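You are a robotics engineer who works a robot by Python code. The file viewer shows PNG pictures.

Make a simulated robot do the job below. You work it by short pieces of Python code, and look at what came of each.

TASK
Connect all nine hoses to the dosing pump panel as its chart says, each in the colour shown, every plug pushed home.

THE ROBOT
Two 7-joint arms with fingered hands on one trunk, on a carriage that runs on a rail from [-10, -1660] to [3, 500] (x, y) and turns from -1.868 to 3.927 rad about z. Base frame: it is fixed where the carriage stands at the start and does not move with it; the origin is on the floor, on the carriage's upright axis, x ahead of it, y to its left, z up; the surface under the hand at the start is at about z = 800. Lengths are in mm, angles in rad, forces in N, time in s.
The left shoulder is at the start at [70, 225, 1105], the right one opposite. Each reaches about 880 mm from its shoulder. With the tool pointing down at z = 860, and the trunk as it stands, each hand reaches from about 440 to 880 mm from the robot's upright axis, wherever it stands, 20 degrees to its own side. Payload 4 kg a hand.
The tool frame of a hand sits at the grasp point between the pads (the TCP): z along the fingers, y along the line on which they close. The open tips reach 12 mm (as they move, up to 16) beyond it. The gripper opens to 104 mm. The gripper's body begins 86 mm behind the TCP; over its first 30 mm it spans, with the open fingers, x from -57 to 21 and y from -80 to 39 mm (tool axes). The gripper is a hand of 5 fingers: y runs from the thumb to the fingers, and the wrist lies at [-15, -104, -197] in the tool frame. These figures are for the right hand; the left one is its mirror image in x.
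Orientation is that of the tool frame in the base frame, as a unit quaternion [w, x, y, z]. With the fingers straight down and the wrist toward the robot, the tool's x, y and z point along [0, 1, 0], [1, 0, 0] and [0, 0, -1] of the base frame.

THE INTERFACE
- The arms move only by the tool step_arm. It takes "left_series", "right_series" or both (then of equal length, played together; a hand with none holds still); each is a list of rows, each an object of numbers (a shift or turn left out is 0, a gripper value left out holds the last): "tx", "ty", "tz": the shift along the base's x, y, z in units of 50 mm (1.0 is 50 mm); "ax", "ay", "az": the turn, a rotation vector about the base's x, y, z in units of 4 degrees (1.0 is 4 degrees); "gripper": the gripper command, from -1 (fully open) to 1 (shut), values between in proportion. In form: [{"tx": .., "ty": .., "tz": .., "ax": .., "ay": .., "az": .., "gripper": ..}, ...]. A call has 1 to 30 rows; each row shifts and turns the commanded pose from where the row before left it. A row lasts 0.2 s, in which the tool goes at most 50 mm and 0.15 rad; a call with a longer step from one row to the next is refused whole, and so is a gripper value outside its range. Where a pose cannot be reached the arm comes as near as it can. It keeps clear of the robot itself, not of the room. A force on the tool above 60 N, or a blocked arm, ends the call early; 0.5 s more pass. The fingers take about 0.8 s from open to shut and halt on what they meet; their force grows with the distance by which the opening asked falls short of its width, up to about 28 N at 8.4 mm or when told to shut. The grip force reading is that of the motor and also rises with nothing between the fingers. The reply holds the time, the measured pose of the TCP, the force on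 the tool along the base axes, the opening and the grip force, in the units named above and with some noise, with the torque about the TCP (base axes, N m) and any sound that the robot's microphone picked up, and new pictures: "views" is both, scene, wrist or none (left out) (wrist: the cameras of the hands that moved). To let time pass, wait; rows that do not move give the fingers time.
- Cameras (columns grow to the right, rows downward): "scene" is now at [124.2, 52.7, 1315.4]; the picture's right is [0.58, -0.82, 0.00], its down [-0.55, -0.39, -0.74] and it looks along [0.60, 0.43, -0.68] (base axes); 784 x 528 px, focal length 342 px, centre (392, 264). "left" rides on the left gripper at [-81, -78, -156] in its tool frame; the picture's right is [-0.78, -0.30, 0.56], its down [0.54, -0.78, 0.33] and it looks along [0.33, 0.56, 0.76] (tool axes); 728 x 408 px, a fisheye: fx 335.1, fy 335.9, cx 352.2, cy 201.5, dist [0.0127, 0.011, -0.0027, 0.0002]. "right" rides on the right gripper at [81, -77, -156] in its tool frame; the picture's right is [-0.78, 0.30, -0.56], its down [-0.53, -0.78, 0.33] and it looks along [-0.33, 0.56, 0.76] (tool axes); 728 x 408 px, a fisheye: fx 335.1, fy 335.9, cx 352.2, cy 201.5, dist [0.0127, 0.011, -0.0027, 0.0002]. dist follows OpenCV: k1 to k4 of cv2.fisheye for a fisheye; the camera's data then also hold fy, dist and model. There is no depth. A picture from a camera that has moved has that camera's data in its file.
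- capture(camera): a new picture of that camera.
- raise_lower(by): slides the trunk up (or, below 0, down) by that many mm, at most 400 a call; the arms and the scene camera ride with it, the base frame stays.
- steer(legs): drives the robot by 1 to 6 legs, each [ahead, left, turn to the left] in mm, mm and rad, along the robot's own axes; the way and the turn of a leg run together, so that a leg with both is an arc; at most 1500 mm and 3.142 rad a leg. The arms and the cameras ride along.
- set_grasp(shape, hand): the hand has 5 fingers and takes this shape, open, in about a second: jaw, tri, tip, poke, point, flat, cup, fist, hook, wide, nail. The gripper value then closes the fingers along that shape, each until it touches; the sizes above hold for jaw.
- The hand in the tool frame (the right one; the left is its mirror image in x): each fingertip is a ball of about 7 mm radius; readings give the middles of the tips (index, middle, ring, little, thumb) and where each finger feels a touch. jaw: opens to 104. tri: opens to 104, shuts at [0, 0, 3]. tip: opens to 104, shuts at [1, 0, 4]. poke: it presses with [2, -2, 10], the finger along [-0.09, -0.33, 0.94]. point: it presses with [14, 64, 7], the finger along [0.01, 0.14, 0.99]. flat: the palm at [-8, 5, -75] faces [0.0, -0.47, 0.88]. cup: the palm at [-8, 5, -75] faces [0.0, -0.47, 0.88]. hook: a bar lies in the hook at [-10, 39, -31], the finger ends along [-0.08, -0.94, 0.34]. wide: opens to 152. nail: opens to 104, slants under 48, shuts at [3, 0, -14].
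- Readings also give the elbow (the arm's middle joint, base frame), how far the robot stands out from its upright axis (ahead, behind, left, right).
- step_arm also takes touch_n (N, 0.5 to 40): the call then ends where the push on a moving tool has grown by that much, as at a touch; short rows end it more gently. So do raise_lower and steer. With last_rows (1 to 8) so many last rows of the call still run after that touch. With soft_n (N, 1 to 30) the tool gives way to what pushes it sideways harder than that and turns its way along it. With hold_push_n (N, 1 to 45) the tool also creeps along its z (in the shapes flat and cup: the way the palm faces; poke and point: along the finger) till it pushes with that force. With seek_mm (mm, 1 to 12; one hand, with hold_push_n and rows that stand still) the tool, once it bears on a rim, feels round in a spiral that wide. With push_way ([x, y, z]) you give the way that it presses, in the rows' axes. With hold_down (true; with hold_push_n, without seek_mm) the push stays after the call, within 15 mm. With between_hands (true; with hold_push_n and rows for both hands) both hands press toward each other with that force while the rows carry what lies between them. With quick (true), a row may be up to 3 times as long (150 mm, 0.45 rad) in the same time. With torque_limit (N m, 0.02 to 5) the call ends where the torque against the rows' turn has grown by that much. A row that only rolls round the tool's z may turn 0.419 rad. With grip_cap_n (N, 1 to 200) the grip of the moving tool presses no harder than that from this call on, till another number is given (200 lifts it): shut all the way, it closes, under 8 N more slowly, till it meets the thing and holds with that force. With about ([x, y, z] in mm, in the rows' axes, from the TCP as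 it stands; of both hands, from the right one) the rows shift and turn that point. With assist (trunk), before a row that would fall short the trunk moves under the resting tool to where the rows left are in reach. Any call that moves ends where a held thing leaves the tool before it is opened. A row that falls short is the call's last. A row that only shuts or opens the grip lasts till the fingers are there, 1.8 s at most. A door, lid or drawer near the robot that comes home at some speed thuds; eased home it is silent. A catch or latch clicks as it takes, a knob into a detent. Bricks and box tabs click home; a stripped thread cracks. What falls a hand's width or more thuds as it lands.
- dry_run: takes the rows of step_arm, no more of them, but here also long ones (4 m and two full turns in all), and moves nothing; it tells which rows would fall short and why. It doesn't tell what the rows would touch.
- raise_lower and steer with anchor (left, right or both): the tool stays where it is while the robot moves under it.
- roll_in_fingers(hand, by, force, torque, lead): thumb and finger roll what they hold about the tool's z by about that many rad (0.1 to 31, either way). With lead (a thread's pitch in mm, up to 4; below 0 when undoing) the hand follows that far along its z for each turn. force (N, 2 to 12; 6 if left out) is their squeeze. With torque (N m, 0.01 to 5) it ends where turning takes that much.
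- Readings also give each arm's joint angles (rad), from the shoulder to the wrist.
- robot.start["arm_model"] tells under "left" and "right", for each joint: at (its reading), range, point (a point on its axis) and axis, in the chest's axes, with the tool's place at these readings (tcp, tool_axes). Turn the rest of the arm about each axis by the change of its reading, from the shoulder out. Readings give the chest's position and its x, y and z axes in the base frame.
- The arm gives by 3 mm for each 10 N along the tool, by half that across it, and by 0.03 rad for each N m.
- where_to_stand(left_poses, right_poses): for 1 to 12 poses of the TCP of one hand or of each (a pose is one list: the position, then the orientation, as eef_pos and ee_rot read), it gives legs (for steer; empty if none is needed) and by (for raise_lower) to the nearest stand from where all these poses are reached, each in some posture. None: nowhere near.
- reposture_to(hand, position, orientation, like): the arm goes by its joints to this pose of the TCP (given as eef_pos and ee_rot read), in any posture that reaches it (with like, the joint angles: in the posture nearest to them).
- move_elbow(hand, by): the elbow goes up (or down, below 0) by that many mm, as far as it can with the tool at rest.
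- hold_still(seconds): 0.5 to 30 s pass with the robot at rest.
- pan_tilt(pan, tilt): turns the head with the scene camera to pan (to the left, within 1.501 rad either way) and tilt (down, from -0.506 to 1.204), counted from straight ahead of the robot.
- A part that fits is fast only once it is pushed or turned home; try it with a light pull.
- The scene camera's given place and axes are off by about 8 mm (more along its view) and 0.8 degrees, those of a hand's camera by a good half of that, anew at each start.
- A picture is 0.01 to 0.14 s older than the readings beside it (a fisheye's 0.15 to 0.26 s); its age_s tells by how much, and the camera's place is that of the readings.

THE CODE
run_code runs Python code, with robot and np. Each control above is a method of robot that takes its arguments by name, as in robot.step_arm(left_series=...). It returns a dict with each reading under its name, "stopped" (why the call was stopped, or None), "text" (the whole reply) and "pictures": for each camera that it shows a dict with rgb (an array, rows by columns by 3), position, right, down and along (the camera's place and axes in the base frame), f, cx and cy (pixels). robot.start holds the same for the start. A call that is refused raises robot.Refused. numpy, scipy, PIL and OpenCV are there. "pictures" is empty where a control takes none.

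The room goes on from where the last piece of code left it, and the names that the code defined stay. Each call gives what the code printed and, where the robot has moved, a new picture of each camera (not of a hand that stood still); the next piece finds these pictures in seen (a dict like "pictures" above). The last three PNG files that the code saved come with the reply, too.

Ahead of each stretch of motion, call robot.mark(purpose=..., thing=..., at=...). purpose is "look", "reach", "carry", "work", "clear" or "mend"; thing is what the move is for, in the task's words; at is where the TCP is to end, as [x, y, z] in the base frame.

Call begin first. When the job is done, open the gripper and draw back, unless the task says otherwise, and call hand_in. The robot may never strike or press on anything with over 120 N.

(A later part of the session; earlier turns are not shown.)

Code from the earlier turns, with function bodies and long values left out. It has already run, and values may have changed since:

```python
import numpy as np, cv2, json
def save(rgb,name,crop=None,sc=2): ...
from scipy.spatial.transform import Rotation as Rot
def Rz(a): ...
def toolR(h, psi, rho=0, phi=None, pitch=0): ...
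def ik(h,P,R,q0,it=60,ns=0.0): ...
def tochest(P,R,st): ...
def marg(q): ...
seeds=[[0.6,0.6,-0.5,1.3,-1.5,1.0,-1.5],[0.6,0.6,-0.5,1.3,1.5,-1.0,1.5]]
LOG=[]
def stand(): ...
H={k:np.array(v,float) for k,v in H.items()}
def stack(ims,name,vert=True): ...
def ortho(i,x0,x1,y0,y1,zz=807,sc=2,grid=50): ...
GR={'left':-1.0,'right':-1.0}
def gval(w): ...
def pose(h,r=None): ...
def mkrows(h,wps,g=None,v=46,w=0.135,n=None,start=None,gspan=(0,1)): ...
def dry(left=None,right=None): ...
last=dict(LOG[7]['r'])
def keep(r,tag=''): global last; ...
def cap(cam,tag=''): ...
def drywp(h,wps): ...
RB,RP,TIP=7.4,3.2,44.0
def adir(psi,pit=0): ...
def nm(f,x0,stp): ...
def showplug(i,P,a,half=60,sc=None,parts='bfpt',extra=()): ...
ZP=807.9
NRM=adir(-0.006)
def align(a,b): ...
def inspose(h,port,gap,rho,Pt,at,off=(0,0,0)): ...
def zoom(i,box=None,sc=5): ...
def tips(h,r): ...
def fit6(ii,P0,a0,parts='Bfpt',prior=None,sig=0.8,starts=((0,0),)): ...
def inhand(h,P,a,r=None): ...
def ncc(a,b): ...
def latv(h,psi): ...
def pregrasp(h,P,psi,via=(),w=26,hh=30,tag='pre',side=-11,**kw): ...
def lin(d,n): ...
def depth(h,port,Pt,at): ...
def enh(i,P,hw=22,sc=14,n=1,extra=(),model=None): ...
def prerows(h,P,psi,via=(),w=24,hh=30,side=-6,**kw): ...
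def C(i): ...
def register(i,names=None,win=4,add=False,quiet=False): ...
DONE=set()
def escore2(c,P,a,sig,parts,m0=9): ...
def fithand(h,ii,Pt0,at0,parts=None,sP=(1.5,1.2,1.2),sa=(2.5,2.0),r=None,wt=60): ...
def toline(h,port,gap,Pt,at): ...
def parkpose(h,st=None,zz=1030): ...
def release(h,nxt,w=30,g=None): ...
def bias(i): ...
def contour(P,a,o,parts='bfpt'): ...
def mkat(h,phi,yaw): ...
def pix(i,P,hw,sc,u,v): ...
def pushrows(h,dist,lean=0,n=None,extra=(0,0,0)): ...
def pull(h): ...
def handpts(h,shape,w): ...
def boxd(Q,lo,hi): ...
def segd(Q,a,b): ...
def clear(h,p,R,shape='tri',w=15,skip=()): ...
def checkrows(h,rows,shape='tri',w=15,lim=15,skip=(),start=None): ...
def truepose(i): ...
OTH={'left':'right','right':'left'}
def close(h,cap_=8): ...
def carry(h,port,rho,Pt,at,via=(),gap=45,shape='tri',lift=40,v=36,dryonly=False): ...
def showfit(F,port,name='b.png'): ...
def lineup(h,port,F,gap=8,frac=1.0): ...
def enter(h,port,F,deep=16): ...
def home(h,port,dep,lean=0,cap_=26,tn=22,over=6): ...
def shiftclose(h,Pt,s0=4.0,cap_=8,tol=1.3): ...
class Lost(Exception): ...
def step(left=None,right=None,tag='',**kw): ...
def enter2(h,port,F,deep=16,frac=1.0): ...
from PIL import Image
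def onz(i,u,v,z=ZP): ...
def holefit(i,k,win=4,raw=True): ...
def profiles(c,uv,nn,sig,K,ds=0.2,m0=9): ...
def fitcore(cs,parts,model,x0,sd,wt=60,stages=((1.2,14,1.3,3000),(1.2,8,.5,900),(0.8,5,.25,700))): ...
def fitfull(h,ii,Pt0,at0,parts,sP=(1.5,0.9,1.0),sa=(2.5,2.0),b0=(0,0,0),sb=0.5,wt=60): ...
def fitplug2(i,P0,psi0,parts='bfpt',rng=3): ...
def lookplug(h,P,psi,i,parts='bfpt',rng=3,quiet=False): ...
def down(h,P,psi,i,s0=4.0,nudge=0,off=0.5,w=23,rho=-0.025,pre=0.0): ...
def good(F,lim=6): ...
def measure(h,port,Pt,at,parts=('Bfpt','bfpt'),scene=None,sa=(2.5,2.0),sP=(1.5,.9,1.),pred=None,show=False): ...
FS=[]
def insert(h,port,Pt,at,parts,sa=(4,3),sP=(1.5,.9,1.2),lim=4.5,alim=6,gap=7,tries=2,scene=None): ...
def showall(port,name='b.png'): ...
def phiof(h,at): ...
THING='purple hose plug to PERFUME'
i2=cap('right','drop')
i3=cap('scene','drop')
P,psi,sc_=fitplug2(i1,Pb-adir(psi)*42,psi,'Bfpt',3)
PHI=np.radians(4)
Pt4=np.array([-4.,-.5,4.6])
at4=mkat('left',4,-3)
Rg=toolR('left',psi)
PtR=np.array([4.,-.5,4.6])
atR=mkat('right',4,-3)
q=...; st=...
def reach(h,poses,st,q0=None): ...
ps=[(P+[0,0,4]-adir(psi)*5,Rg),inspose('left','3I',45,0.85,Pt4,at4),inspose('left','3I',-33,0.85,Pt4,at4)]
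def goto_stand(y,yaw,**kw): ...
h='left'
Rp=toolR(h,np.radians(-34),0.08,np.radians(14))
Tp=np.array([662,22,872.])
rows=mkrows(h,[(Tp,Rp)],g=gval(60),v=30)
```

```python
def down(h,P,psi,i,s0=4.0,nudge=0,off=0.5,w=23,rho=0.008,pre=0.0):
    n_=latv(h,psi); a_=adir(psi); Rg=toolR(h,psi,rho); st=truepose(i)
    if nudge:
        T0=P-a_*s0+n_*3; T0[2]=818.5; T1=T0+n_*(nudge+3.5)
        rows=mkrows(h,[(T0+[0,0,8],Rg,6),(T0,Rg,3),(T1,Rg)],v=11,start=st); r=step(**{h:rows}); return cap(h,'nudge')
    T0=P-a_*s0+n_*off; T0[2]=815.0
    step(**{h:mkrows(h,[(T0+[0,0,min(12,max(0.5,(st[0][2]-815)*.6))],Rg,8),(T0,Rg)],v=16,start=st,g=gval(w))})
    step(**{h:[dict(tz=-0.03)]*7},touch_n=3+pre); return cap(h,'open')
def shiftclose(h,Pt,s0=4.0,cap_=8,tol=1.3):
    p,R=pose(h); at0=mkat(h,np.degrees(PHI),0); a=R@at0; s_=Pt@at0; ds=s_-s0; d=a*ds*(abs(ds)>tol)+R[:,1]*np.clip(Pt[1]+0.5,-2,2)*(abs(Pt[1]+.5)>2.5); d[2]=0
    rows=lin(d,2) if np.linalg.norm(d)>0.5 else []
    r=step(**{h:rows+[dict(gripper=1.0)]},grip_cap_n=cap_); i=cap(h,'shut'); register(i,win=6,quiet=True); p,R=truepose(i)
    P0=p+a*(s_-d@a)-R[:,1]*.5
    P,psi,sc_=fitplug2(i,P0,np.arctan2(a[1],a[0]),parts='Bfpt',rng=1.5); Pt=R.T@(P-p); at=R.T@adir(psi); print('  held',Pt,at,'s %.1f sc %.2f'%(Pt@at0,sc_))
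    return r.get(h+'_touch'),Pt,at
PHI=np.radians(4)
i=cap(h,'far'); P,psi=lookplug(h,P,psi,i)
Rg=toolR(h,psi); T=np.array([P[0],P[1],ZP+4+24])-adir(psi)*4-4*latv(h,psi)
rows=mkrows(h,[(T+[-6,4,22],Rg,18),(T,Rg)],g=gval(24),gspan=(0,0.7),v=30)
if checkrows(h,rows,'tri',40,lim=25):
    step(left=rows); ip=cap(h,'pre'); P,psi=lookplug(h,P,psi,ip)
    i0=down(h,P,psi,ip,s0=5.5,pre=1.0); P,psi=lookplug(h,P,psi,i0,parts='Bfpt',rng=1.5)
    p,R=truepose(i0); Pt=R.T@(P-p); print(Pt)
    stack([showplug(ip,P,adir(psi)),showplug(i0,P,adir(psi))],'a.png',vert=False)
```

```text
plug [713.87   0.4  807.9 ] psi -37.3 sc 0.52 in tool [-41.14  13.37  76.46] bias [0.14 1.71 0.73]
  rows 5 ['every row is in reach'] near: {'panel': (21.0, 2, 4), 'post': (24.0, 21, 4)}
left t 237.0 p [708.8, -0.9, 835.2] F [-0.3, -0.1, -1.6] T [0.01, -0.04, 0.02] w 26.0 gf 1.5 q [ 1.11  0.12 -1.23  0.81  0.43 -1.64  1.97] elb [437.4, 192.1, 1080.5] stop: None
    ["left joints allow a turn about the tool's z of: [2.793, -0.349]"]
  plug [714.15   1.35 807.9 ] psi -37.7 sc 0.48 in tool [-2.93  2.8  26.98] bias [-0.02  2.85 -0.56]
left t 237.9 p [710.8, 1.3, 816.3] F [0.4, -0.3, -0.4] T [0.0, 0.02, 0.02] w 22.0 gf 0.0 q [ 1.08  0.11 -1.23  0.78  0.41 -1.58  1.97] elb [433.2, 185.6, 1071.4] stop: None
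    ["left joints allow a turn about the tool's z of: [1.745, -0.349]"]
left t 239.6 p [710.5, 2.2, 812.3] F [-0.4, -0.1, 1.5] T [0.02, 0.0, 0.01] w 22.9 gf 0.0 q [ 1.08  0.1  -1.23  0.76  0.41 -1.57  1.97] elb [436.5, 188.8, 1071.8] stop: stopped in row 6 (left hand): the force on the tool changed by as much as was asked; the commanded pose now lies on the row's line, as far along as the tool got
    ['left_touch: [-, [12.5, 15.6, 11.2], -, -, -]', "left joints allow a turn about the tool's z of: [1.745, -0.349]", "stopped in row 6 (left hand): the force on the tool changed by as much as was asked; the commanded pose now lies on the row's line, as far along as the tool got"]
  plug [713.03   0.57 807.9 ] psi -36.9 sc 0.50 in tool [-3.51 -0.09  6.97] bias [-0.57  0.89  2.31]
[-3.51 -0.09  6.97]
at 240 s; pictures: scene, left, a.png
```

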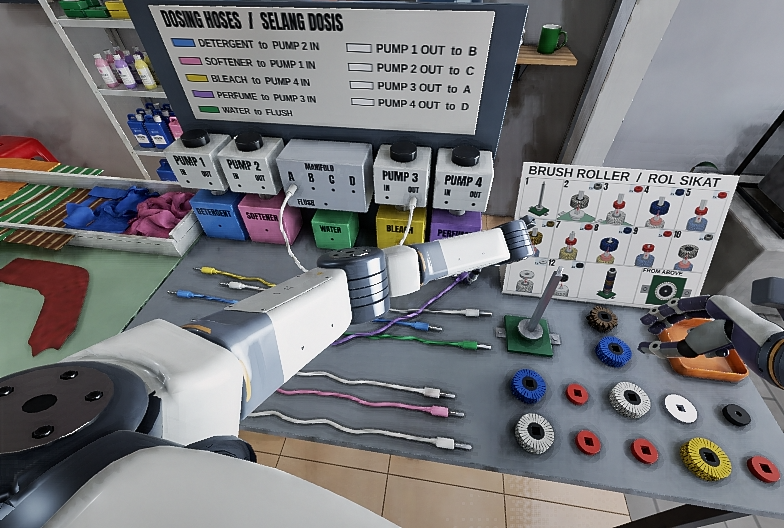

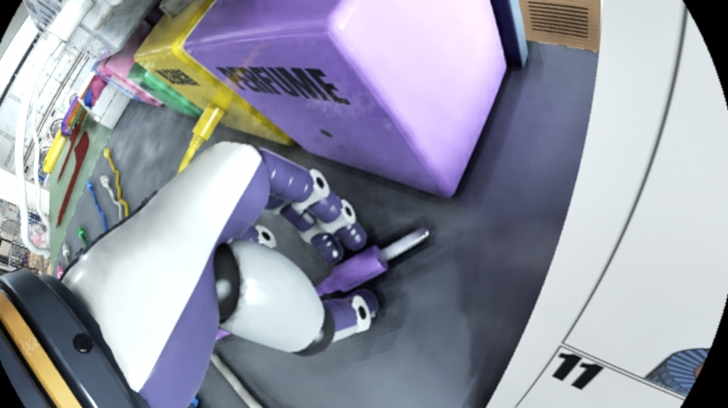

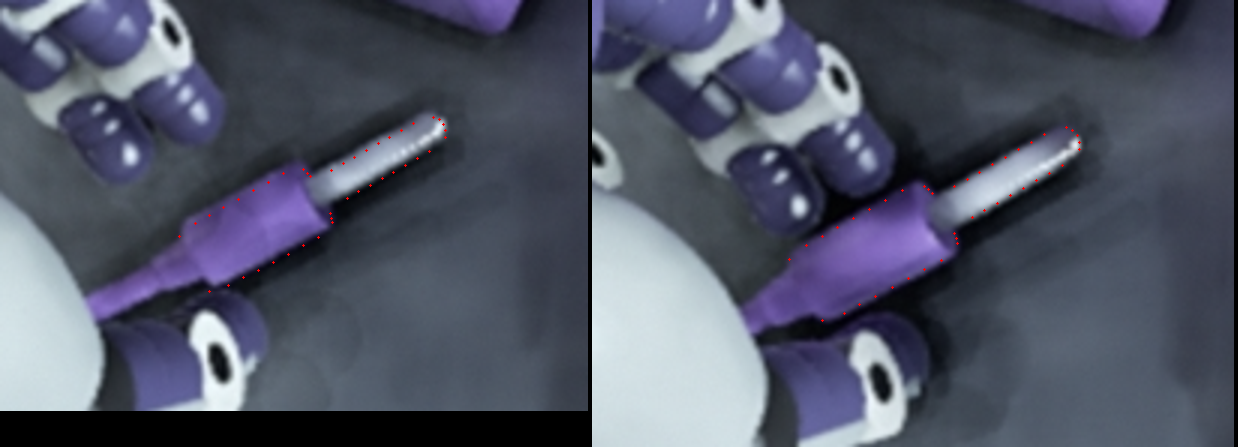

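```python
def carry(h,port,rho,Pt,at,via=(),gap=45,shape='tri',lift=40,v=36,dryonly=False,other=None,w=0.14,lim=15):
    p,R=pose(h); T,Ri=inspose(h,port,gap,rho,Pt,at); Th,_=inspose(h,port,-33,rho,Pt,at)
    wp=([(p+[0,0,lift],R,lift*.85)] if lift else [])+list(via)+[(T-NRM*14,Ri,14),(T,Ri)]
    rows=mkrows(h,wp,v=v,w=w); print('  at home:',{k:x for k,x in clear(h,Th-NRM*3,Ri,shape).items() if x[0]<12})
    drywp(h,[(w_[0],w_[1]) for w_ in wp]+[(Th,Ri)])
    if not checkrows(h,rows[:30],shape,lim=lim) or dryonly: return None
    a={h:rows[:30]}
    if other is not None: a[OTH[h]]=mkrows(OTH[h],other,n=len(rows[:30])); assert len(a[OTH[h]])==len(a[h])
    robot.mark(purpose="carry",thing=THING,at=[float(x) for x in Th])
    r=step(**a)
    if len(rows)>30 and not r['stopped']: r=step(**{h:rows[30:]})
    return r
THING='purple hose plug to PUMP 3 IN'; port='3I'
via=[(np.array([655,15,885.]),toolR(h,np.radians(-20),0.25),50),(np.array([628,90,995.]),toolR(h,0,0.7),60)]
oth=[(np.array([440,-70,1027.]),pose('right')[1])]; drywp('right',oth)
carry(h,port,0.85,Pt4,at4,via=via,lift=25,dryonly=True)
```

```text
['every row is in reach']
  at home: {'panel': (3.0, 0)}
['every row is in reach']
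  rows 13 ['every row is in reach'] near: {}
at 240 s; pictures: scene
```

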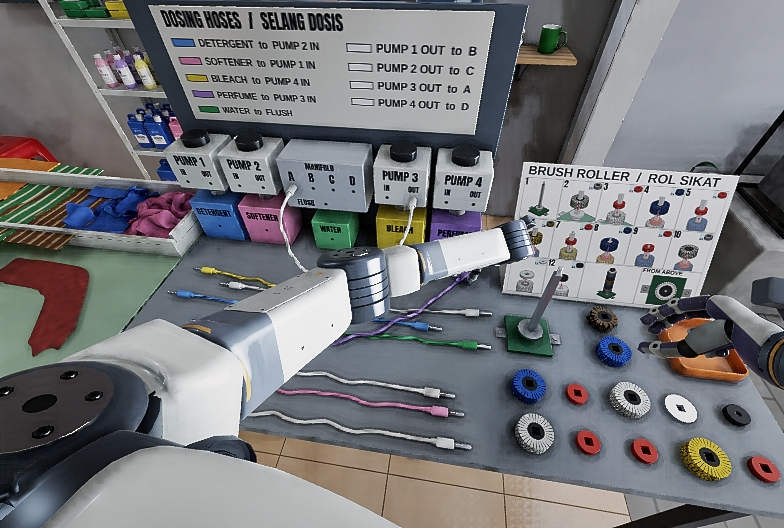

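```python
def measure(h,port,Pt,at,parts=('Bfpt','bfpt'),scene=None,sa=(2.5,2.0),sP=(1.5,.9,1.),pred=None,show=False):
    ii=[cap(h,'m')]+([cap(OTH[h],'m')] if len(parts)>1 else []); parts=list(parts)
    if scene: ii.append(cap('scene','m')); parts.append(scene)
    names=[k for k in H if k not in DONE and np.linalg.norm(H[k]-H[port])<215]
    ob=register(ii[0],names=names,win=7)
    for i in ii[1:]: register(i,names=names,win=2.5,quiet=True)
    b0=np.zeros(3); sb=0.5
    if not ob:
        sb=1.0
        if pred is not None: p,R=truepose(ii[0]); b0=0.65*(pred-p); print('  pred-read',pred-p)
    F=fitfull(h,ii,Pt,at,parts,sP=sP,sa=sa,b0=b0,sb=sb)
    if F['sc'][0]<0.34:
        F2=fitfull(h,ii,Pt,at,parts,sP=(2.2,1,1.3),sa=(6,4),b0=b0,sb=sb)
        if F2['sc'][0]>F['sc'][0]+0.04: F=F2
    F['ii']=ii; F['d']=F['P']+F['a']*TIP-H[port]; F['reg']=bool(ob); F['ae']=np.degrees(F['a']-NRM)[1:]
    print('  t',last['time'],'tip-hole',F['d'],'axis err deg',F['ae'])
    if show: showfit(F,port)
    return F
tc,Pt,at=shiftclose(h,Pt,s0=3.8); print(tc)
Pt=np.array([Pt[0],-0.5,4.6]); at=mkat(h,4,-2.5); dep=None; FS.clear()
try:
    r=carry(h,port,0.85,Pt,at,via=via,lift=25,other=oth,v=32)
    if r is not None and not r['stopped']:
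        dep,F=insert(h,port,Pt,at,('Bfpt','bfpt'),sa=(2.5,2),gap=8,tries=1,lim=3.5)
finally: showall(port)
```

```text
left t 241.1 p [710.6, 2.2, 812.2] F [0.8, -0.3, 1.3] T [0.0, 0.01, -0.03] w 11.8 gf 7.8 q [ 1.08  0.1  -1.23  0.76  0.41 -1.57  1.97] elb [436.5, 188.8, 1071.8] stop: None
    ['left_mean force: [0.04, 0.36, 1.61]', 'left_touch: [[-8.9, 7.7, 5.0], [8.7, 7.3, 5.5], -, -, [0.5, -7.2, 3.4]]', 'right_mean force: [-0.07, -0.07, -0.12]', "left joints allow a turn about the tool's z of: [1.745, -0.349]"]
  held [-4.06 -1.13  5.5 ] [-1.   -0.01  0.07] s 4.4 sc 0.47
[[-8.9, 7.7, 5.0], [8.7, 7.3, 5.5], None, None, [0.5, -7.2, 3.4]]
  at home: {'panel': (3.0, 0)}
['every row is in reach']
  rows 14 ['every row is in reach'] near: {}
left t 244.4 p [676.4, 199.3, 987.5] F [-0.2, -0.4, -0.1] T [0.01, -0.02, 0.02] w 11.1 gf 7.9 q [ 0.91  0.91 -0.65  1.51  1.28 -1.73  2.37] elb [404.5, 460.4, 1105.4] stop: None
    ['left_touch: [[-9.0, 7.0, 4.6], [7.8, 7.8, 5.0], -, -, [-0.6, -7.2, 3.1]]', "left joints allow a turn about the tool's z of: [1.745, -1.047]", "right joints allow a turn about the tool's z of: [1.222, -1.222]"]
right t 244.4 p [440.2, -69.4, 1026.5] F [-0.2, -0.7, 1.3] T [0.02, 0.02, 0.02] w 31.4 gf 0.1 q [ 0.82  0.5  -0.95  2.3   0.48 -1.59  1.62] elb [155.2, -363.7, 1025.1] stop: None
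    ['left_touch: [[-9.0, 7.0, 4.6], [7.8, 7.8, 5.0], -, -, [-0.6, -7.2, 3.1]]', "left joints allow a turn about the tool's z of: [1.745, -1.047]", "right joints allow a turn about the tool's z of: [1.222, -1.222]"]
  reg 132 left ['D', '3I', '4I'] shift [-2.51 -0.14 -1.09] rot [ 0.39 -1.15  0.49] rms 0.20
  fit [-5.88 -0.81  4.04  1.56 -1.    0.01  0.01  0.08] sc [0.52 0.48]
  t 244.4 tip-hole [-46.09   2.99  -1.46] axis err deg [2.89 0.58]
left t 245.6 p [715.1, 199.0, 991.2] F [0.5, 0.1, -0.4] T [-0.02, -0.05, -0.03] w 11.1 gf 7.5 q [ 1.02  0.82 -0.68  1.29  1.24 -1.75  2.21] elb [428.3, 431.7, 1110.0] stop: None
    ['left_touch: [[-8.9, 7.7, 5.4], [7.8, 8.0, 4.9], -, -, [0.2, -6.7, 2.9]]', "left joints allow a turn about the tool's z of: [1.745, -1.047]"]
  no holes in 134
  pred-read [-3.13 -0.07 -2.75]
  fit [-4.63 -0.12  3.45  1.34 -0.71 -1.36 -1.03 -1.77] sc [0.49 0.46]
  t 245.6 tip-hole [-7.5   0.2   0.95] axis err deg [0.33 0.12]
left t 248.0 p [735.8, 199.9, 990.3] F [2.5, -0.7, 0.0] T [-0.01, 0.01, -0.02] w 10.5 gf 7.6 q [ 1.07  0.77 -0.7   1.15  1.21 -1.75  2.13] elb [438.6, 411.8, 1118.1] stop: stopped in row 8 (left hand): the force on the tool changed by as much as was asked; the commanded pose now lies on the row's line, as far along as the tool got
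    ['left_touch: [[-8.3, 7.0, 4.7], [8.3, 6.5, 5.1], -, -, [-0.3, -7.3, 3.2]]', "left joints allow a turn about the tool's z of: [3.316, -0.873]", "stopped in row 8 (left hand): the force on the tool changed by as much as was asked; the commanded pose now lies on the row's line, as far along as the tool got"]
  depth 13.2
at 248 s; pictures: scene, right, left, b.png
```

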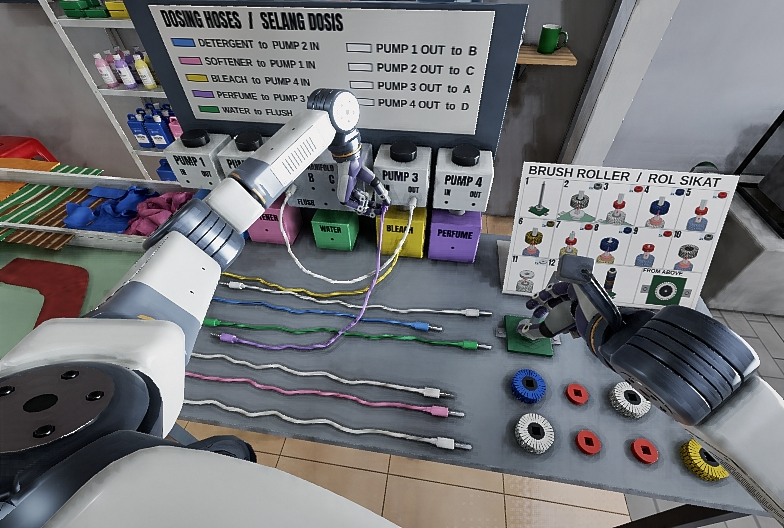

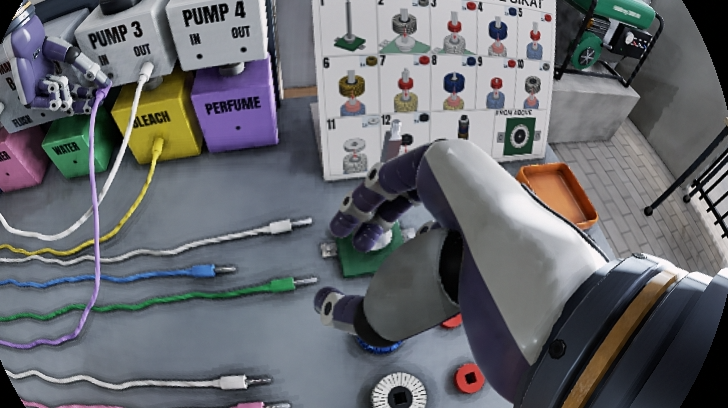

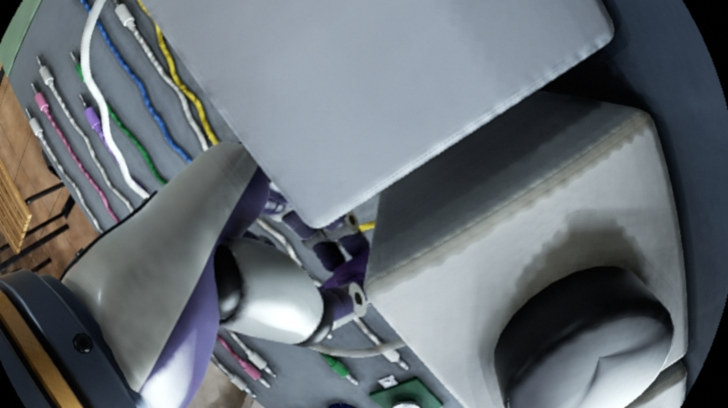

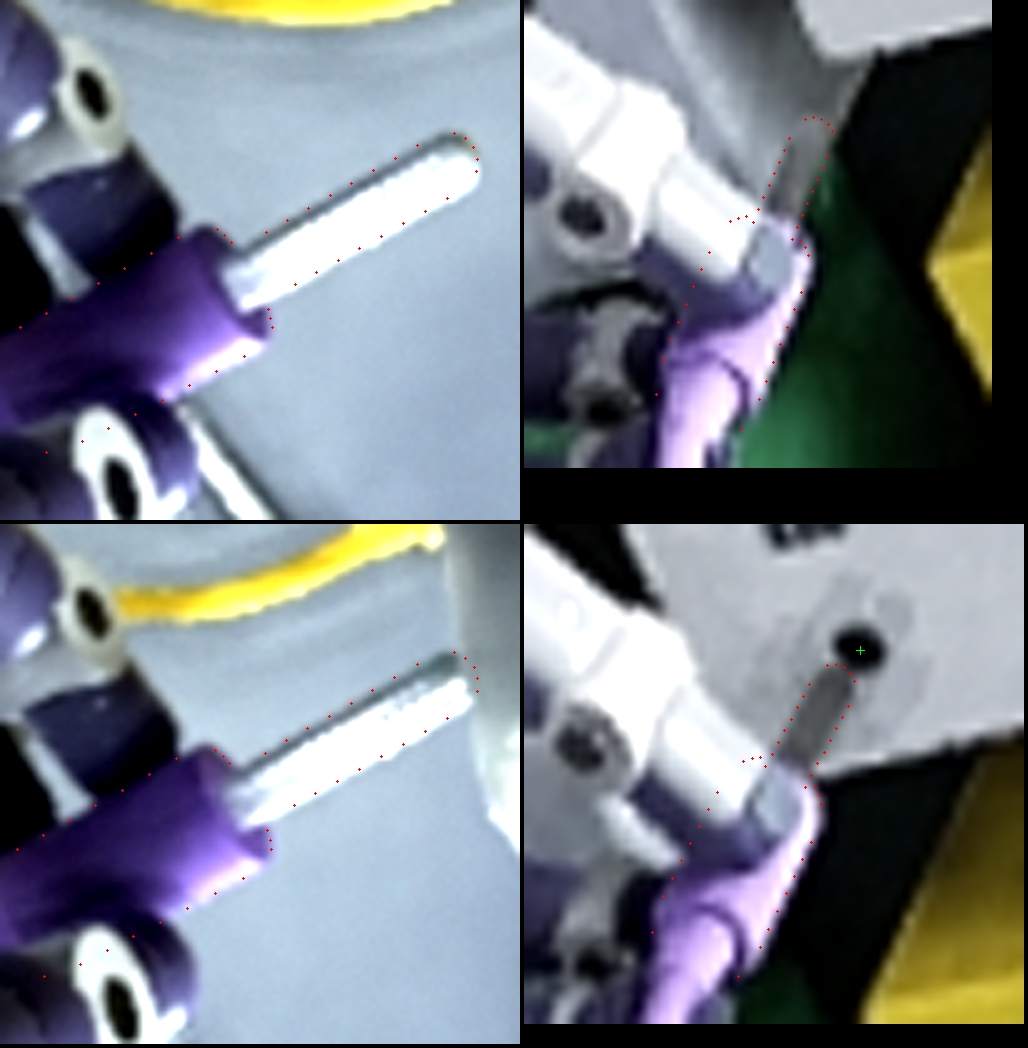

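```python
def seat(h,port,dep,lean=8,tn=22):
    if lean:
        step(**{h:pushrows(h,2.0,lean,n=4)[:2]},grip_cap_n=7); dep+=1
    sn=home(h,port,dep,0,26,tn)
    return sn
sn=seat(h,port,dep,lean=9)
if sn: pull(h)
```

```text
left t 248.8 p [735.7, 199.6, 990.2] F [-1.6, -0.8, -1.4] T [0.04, 0.02, -0.02] w 10.5 gf 7.0 q [ 0.99  0.83 -0.67  1.32  1.16 -1.66  2.31] elb [426.2, 434.0, 1108.3] stop: None
    ['left_touch: [[-8.5, 6.9, 4.4], [8.9, 6.8, 4.6], -, -, [0.2, -7.0, 4.4]]', "left joints allow a turn about the tool's z of: [1.745, -1.222]"]
left t 251.0 p [752.1, 200.4, 990.2] F [-9.8, 1.2, 0.2] T [-0.01, 0.04, -0.02] w 9.1 gf 25.4 q [ 1.04  0.78 -0.68  1.22  1.14 -1.65  2.25] elb [433.0, 416.9, 1111.9] stop: None
    ['left_touch: [[-5.4, 7.4, 5.1], [12.8, 6.9, 4.0], -, -, [2.7, -7.3, 5.3]]', "left joints allow a turn about the tool's z of: [1.745, -0.873]"]
  no snap
at 251 s; pictures: scene, left
```

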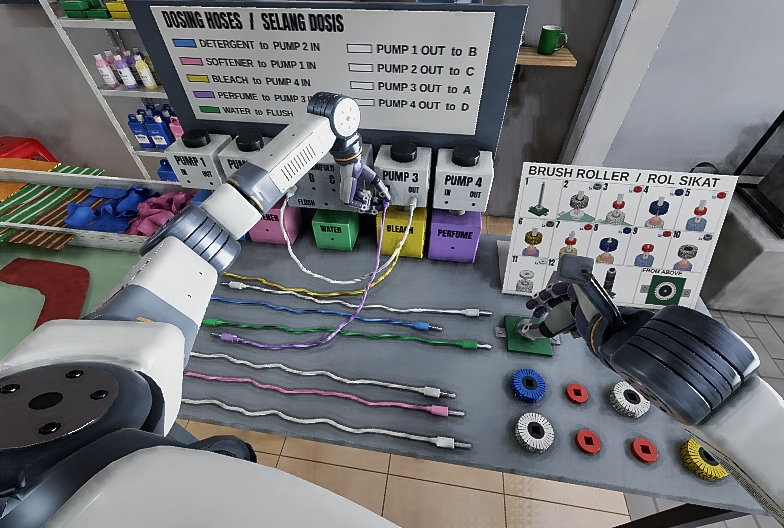

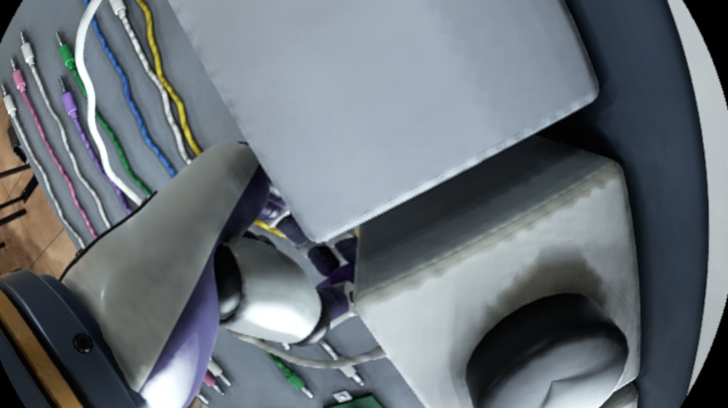

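```python
r=step(left=pushrows(h,8,0,n=4),touch_n=13); sn='snap' in r['text']; print(sn)
if sn: pull(h)
```

```text
left t 252.3 p [756.9, 201.8, 991.9] F [-18.3, 2.0, 0.0] T [-0.01, 0.2, 0.04] w 8.1 gf 25.6 q [ 1.05  0.77 -0.69  1.18  1.13 -1.66  2.23] elb [439.8, 409.7, 1113.2] stop: None
    ['left_touch: [[-7.8, 6.5, 4.5], [7.6, 7.5, 3.8], -, -, [4.9, -6.4, 4.3]]', "left joints allow a turn about the tool's z of: [1.745, -0.873]", 'heard: snap']
True
left t 253.9 p [754.0, 199.8, 990.9] F [0.7, 3.1, 0.6] T [0.01, 0.06, 0.04] w 7.6 gf 25.9 q [ 1.03  0.79 -0.68  1.22  1.13 -1.65  2.26] elb [430.6, 418.2, 1112.6] stop: None
    ['left_mean force: [1.12, 2.35, 0.21]', 'left_touch: [[-7.5, 5.6, 4.8], [7.4, 6.9, 3.9], -, -, [3.1, -6.9, 4.7]]', 'right_mean force: [-0.06, 0.08, 0.19]', "left joints allow a turn about the tool's z of: [1.745, -1.047]"]
  pull force 1.1
at 254 s; pictures: scene
```

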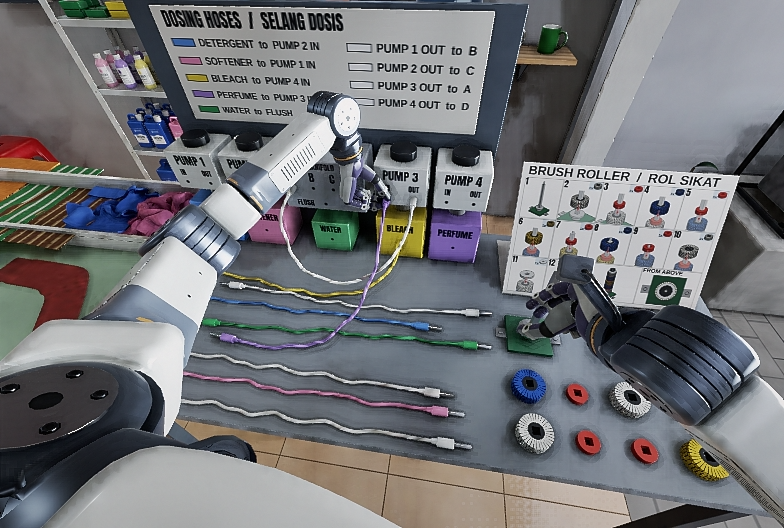

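```python
r=step(left=lin(-NRM*3,2)+[{},{}]); print(r['left_mean force'])
if r['left_mean force'][0]>1.8:
    DONE.add('3I'); pk=parkpose('left'); print(pk[0])
    rows=release(h,[(np.array([590,190,1075.]),toolR(h,-0.7,0.35,np.radians(18)),60),pk],w=28)
    if checkrows(h,rows,'tri',28,skip=('3I',)) or True:
        pass
```

```text
left t 254.8 p [753.5, 199.7, 990.8] F [7.1, 1.3, 0.6] T [0.01, 0.01, 0.02] w 7.7 gf 25.8 q [ 1.03  0.79 -0.67  1.24  1.13 -1.65  2.27] elb [432.5, 418.9, 1112.1] stop: None
    ['left_mean force: [7.22, 1.03, 1.48]', 'left_touch: [[-8.3, 6.4, 5.2], [7.3, 7.0, 4.6], -, -, [1.8, -6.9, 3.8]]', 'right_mean force: [0.42, -0.25, 0.41]', "left joints allow a turn about the tool's z of: [1.745, -1.047]"]
[7.22, 1.03, 1.48]
[ 541.79   51.81 1028.5 ]
  rows 20 ['every row is in reach'] near: {'panel': (0.0, 0, 0)}
at 255 s; pictures: scene
```

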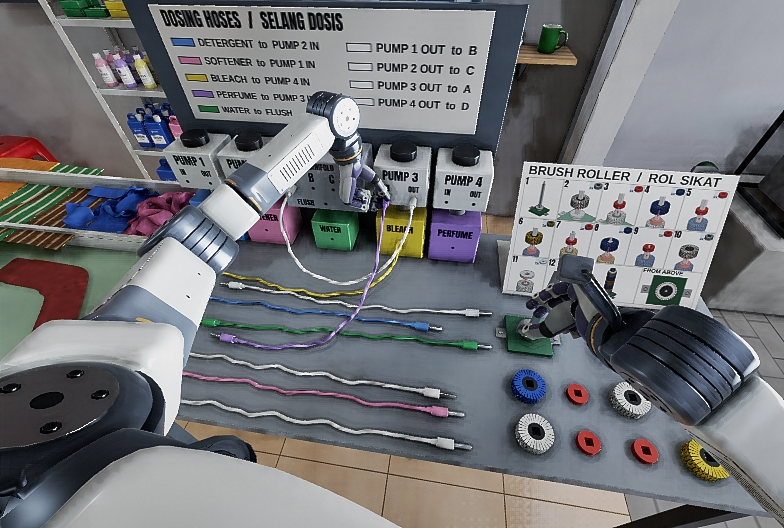

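```python
st=stand(); pk=(Rz(st[1])@np.array([490,230,0])+[0,st[0],1050],parkpose('left')[1])
rows=release(h,[(np.array([600,215,1075.]),toolR(h,-0.5,0.45,np.radians(18)),60),pk],w=28)
print(dry(left=rows)['text'][:80])
robot.mark(purpose="clear",thing="purple hose plug in PUMP 3 IN",at=[float(x) for x in pk[0]])
step(left=rows)
robot.mark(purpose="reach",thing="other plug of the purple hose",at=[480.,450.,812.])
goto_stand(330,0.35); keep(robot.pan_tilt(pan=-0.45,tilt=0.8),'pt')
isc=len(LOG)-1; register(isc,win=4); ir=cap('right','far'); register(ir,win=6); print(pose('right')[0],pose('left')[0])
Image.fromarray(ortho(isc,280,800,-100,760,sc=1.6)).save('a.png')
```

```text
every row is in reach
left fingertips at the last pose, as now bent (base frame)
left t 260.6 p [537.5, 136.8, 1049.1] F [0.3, -0.4, -0.5] T [0.0, -0.03, -0.02] w 30.9 gf 0.1 q [ 0.74  1.35 -0.72  2.28  1.1  -0.95  1.29] elb [319.3, 561.3, 1167.9] stop: None
    ["left joints allow a turn about the tool's z of: [0.524, -1.92]"]
stand [4.3, 325.4, 0.341] [2.4, 330.4, 1225.9] None
  reg 137 scene ['1I', '1O', '2I', '2O', 'B', 'C', 'D', 'F', '4I', '4O', 'SOF', 'PER'] shift [ 0.06 -0.1   0.08] rot [0.06 0.11 0.35] rms 0.09
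  reg 138 right ['1I', '1O', '2I', '2O', 'B', 'C', 'D', 'F', 'DET', 'SOF'] shift [0.63 0.34 0.84] rot [ 1.3  -0.33  0.47] rms 0.08
[ 442.2  491.3 1026.9] [ 382.2  711.7 1048.6]
at 265 s; pictures: scene, right, left, a.png
```

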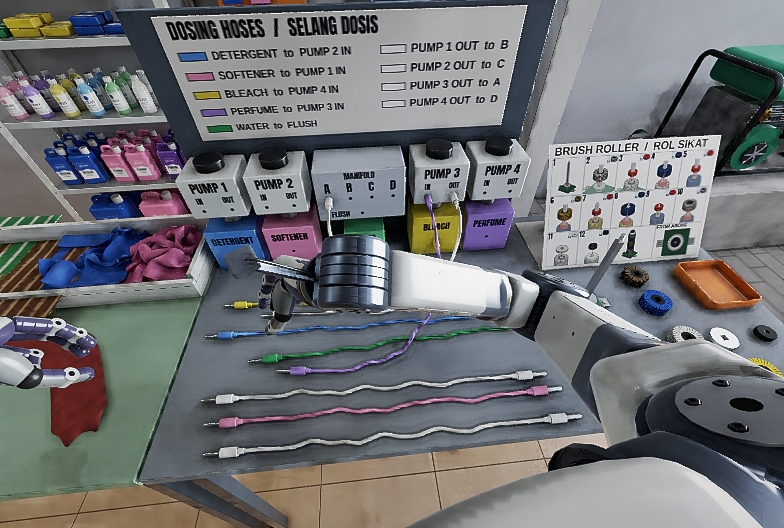

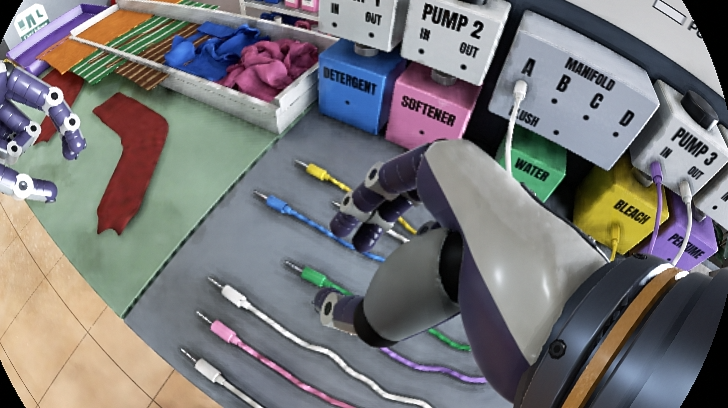

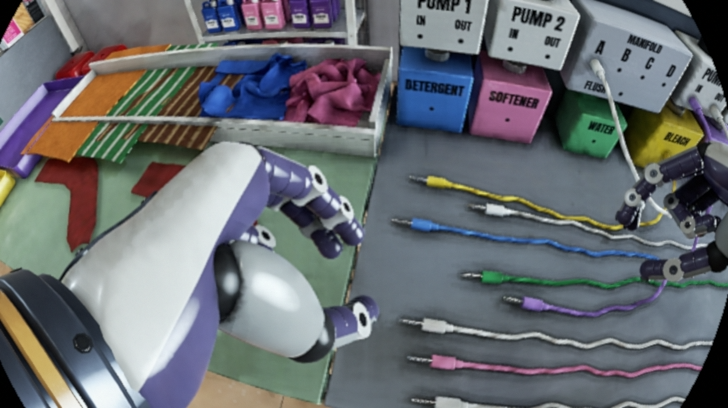

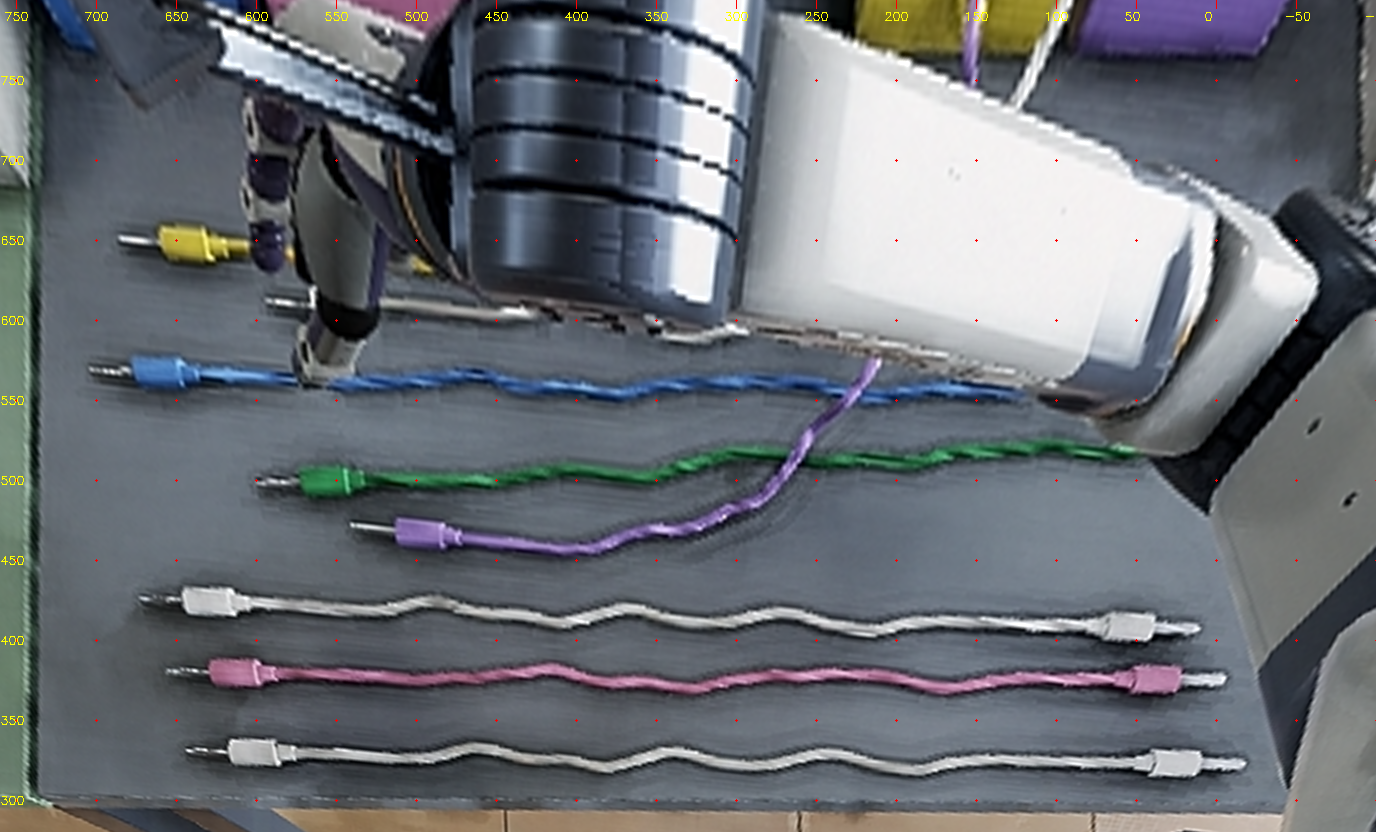

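```python
def approach(h,P,psi,ii,via=(),hh=24,side=-4,s0=5.5,w=23,pre=1.0,nudge=0,off=0.5,shape='tri',rng=4,up=45,v=44):
    for i in ii: P,psi,sc_=fitplug2(i,P,psi,'bfpt',rng); print('  far fit',P,np.degrees(psi),sc_)
    Rg=toolR(h,psi); T=np.array([P[0],P[1],ZP+4+hh])-adir(psi)*4+side*latv(h,psi)
    rows=mkrows(h,list(via)+[(T+[0,0,up],Rg,up),(T,Rg)],g=gval(w+1),gspan=(0,0.6),v=v)
    if not checkrows(h,rows,shape,30,lim=20): return None
    robot.mark(purpose="reach",thing=THING.split(' to ')[0],at=[float(P[0]),float(P[1]),812.])
    step(**{h:rows}); ip=cap(h,'pre'); P,psi=lookplug(h,P,psi,ip)
    if nudge:
        i1=down(h,P,psi,ip,s0=s0,nudge=nudge); P,psi=lookplug(h,P+latv(h,psi)*nudge,psi,i1,parts='Bfpt'); i0=down(h,P,psi,i1,s0=s0,pre=pre,off=2,w=w)
    else: i0=down(h,P,psi,ip,s0=s0,pre=pre,off=off,w=w)
    P,psi=lookplug(h,P,psi,i0,parts='Bfpt',rng=1.5); p,R=truepose(i0); Pt=R.T@(P-p)
    stack([showplug(ip,P,adir(psi)),showplug(i0,P,adir(psi))],'a.png',vert=False)
    return P,psi,Pt
h='right'; THING='purple hose plug to PERFUME'; port='PER'; PHI=np.radians(4)
P,psi,Pt=approach(h,np.array([467,497,ZP]),np.radians(83),[isc],off=-0.5,w=22)
```

```text
far fit [466.18 496.2  807.9 ] 84.27066693898924 0.5606438058915474
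  rows 7 ['every row is in reach'] near: {}
right t 267.0 p [461.4, 492.7, 834.9] F [0.2, -0.3, 0.9] T [-0.04, 0.01, -0.03] w 22.1 gf 0.0 q [ 0.78  0.26 -1.32  1.81  0.16 -1.81  1.72] elb [390.8, 158.6, 992.6] stop: None
    ["right joints allow a turn about the tool's z of: [0.349, -4.538]"]
  plug [466.01 496.54 807.9 ] psi 86.2 sc 0.35 in tool [ 3.28  3.27 26.48] bias [ 0.73 -0.86 -0.82]
right t 267.8 p [465.0, 491.5, 817.6] F [0.1, 0.4, -0.4] T [-0.03, -0.03, -0.03] w 21.7 gf 0.1 q [ 0.76  0.28 -1.32  1.78  0.17 -1.73  1.7 ] elb [387.8, 155.4, 986.1] stop: None
    ["right joints allow a turn about the tool's z of: [1.222, -1.571]"]
right t 269.5 p [465.1, 491.5, 813.0] F [-0.1, 0.1, 0.6] T [-0.03, 0.0, -0.02] w 22.7 gf 0.1 q [ 0.76  0.28 -1.32  1.77  0.16 -1.72  1.7 ] elb [387.5, 150.8, 986.1] stop: stopped in row 6 (right hand): the force on the tool changed by as much as was asked; the commanded pose now lies on the row's line, as far along as the tool got
    ['right_touch: [-, [-11.9, 15.7, 12.5], -, -, -]', "right joints allow a turn about the tool's z of: [0.524, -1.571]", "stopped in row 6 (right hand): the force on the tool changed by as much as was asked; the commanded pose now lies on the row's line, as far along as the tool got"]
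  plug [466.05 496.11 807.9 ] psi 86.9 sc 0.36 in tool [ 4.11 -0.42  5.8 ] bias [1.15 0.1  0.41]
at 269 s; pictures: scene, right, a.png
```

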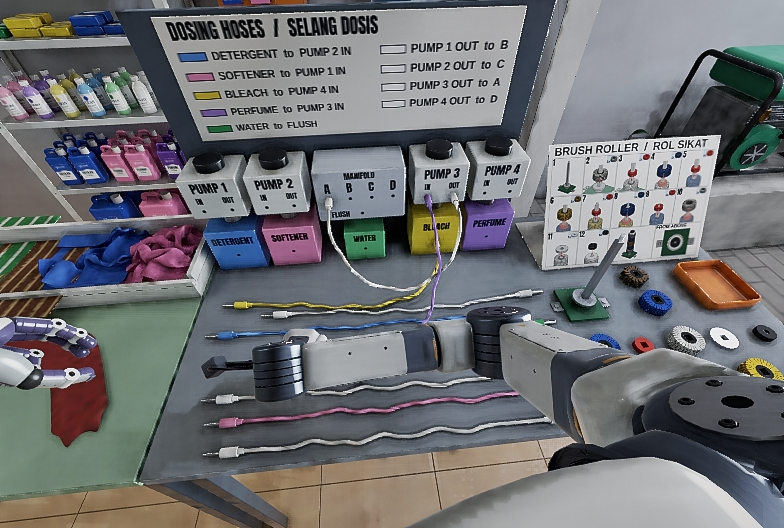

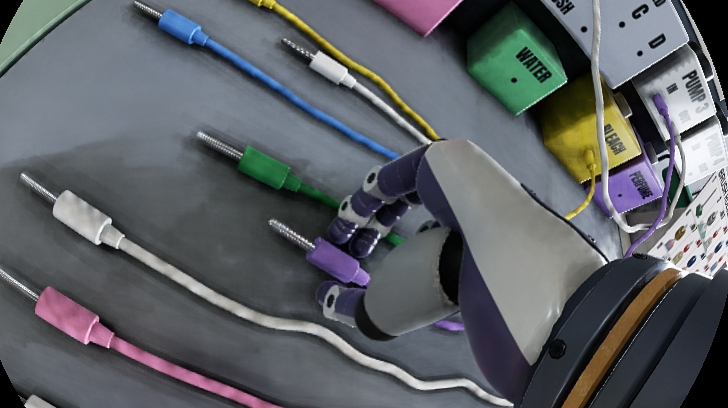

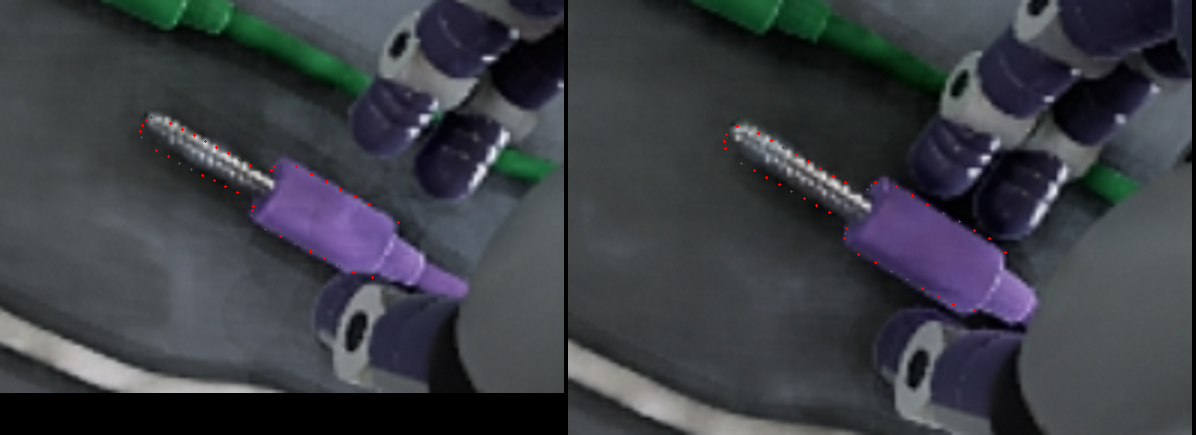

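```python
def lineup(h,port,F,gap=8,frac=1.0):
    D=align(F['a'],NRM); D=Rot.from_rotvec(Rot.from_matrix(D).as_rotvec()*frac).as_matrix(); R2=D@F['R']; T=H[port]-NRM*gap-R2@(F['Pt']+F['at']*TIP)
    if ADJ is not None: R2=ADJ(R2,T,F); T=H[port]-NRM*gap-R2@(F['Pt']+F['at']*TIP)
    L=np.linalg.norm(T-F['p']); wp=[(T-NRM*min(14,L*.35)*(1 if not LKW else 2),R2,10),(T,R2)]
    r=step(**{h:mkrows(h,wp,v=20,w=0.08,start=(F['p'],F['R']))},**LKW)
    if r['stopped']: raise Lost('lineup stopped: '+r['stopped'])
    return T
LKW={}; ADJ=None
def carry(h,port,rho,Pt,at,via=(),gap=45,shape='tri',lift=40,v=36,dryonly=False,other=None,w=0.14,lim=15,delay=0):
    p,R=pose(h); T,Ri=inspose(h,port,gap,rho,Pt,at); Th,_=inspose(h,port,-33,rho,Pt,at)
    wp=([(p+[0,0,lift],R,lift*.85)] if lift else [])+list(via)+[(T-NRM*14,Ri,14),(T,Ri)]
    rows=mkrows(h,wp,v=v,w=w); assert len(rows)<=30,len(rows)
    if dryonly:
        print('  at home:',{k:x for k,x in clear(h,Th-NRM*3,Ri,shape).items() if x[0]<12}); drywp(h,[(w_[0],w_[1]) for w_ in wp]+[(Th,Ri)])
    a={h:rows}
    if other is not None: a[OTH[h]]=[{}]*delay+mkrows(OTH[h],other,n=len(rows)-delay); assert len(a[OTH[h]])==len(a[h]),(len(a[OTH[h]]),len(rows))
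    if dryonly:
        checkrows(h,rows,shape,lim=lim); print([l for l in dry(**a)['text'].split('\n') if 'fingertips' not in l]); return None
    robot.mark(purpose="carry",thing=THING,at=[float(x) for x in Th])
    return step(**a)
via=[(np.array([485,450,930.]),toolR(h,np.radians(70),0.1),70),(np.array([520,320,1015.]),toolR(h,np.radians(45),0.35),60),(np.array([550,170,1020.]),toolR(h,np.radians(15),0.7),60),(np.array([620,48,925.]),toolR(h,0,0.97),55)]
oth=[(np.array([440,345,1030.]),pose('left')[1])]
carry(h,port,0.97,PtR,atR,via=via,lift=25,dryonly=True,other=oth,delay=9,lim=25)
T,Ri=inspose(h,port,-30,0.97,PtR,atR); L=handpts(h,'tri',15); Q=T+L[:,:3]@Ri.T; print(np.c_[Q,L[:,3]].round()[-9:])
```

```text
at home: {'panel': (-1.0, 21), 'sign': (10.0, 17)}
['every row is in reach']
  rows 22 ['every row is in reach'] near: {'panel': (21.0, 22, 21)}
['every row is in reach']
[[ 700.  -16.  862.    8.]
 [ 728.  -48.  901.   33.]
 [ 704.  -39.  902.   16.]
 [ 729.  -42.  945.   34.]
 [ 728.  -51.  981.   36.]
 [ 726.  -75. 1051.   62.]
 [ 824.  -65. 1017.   19.]
 [ 798.  -61. 1014.    8.]
 [ 773.  -59. 1011.    8.]]
at 269 s; pictures: scene
```

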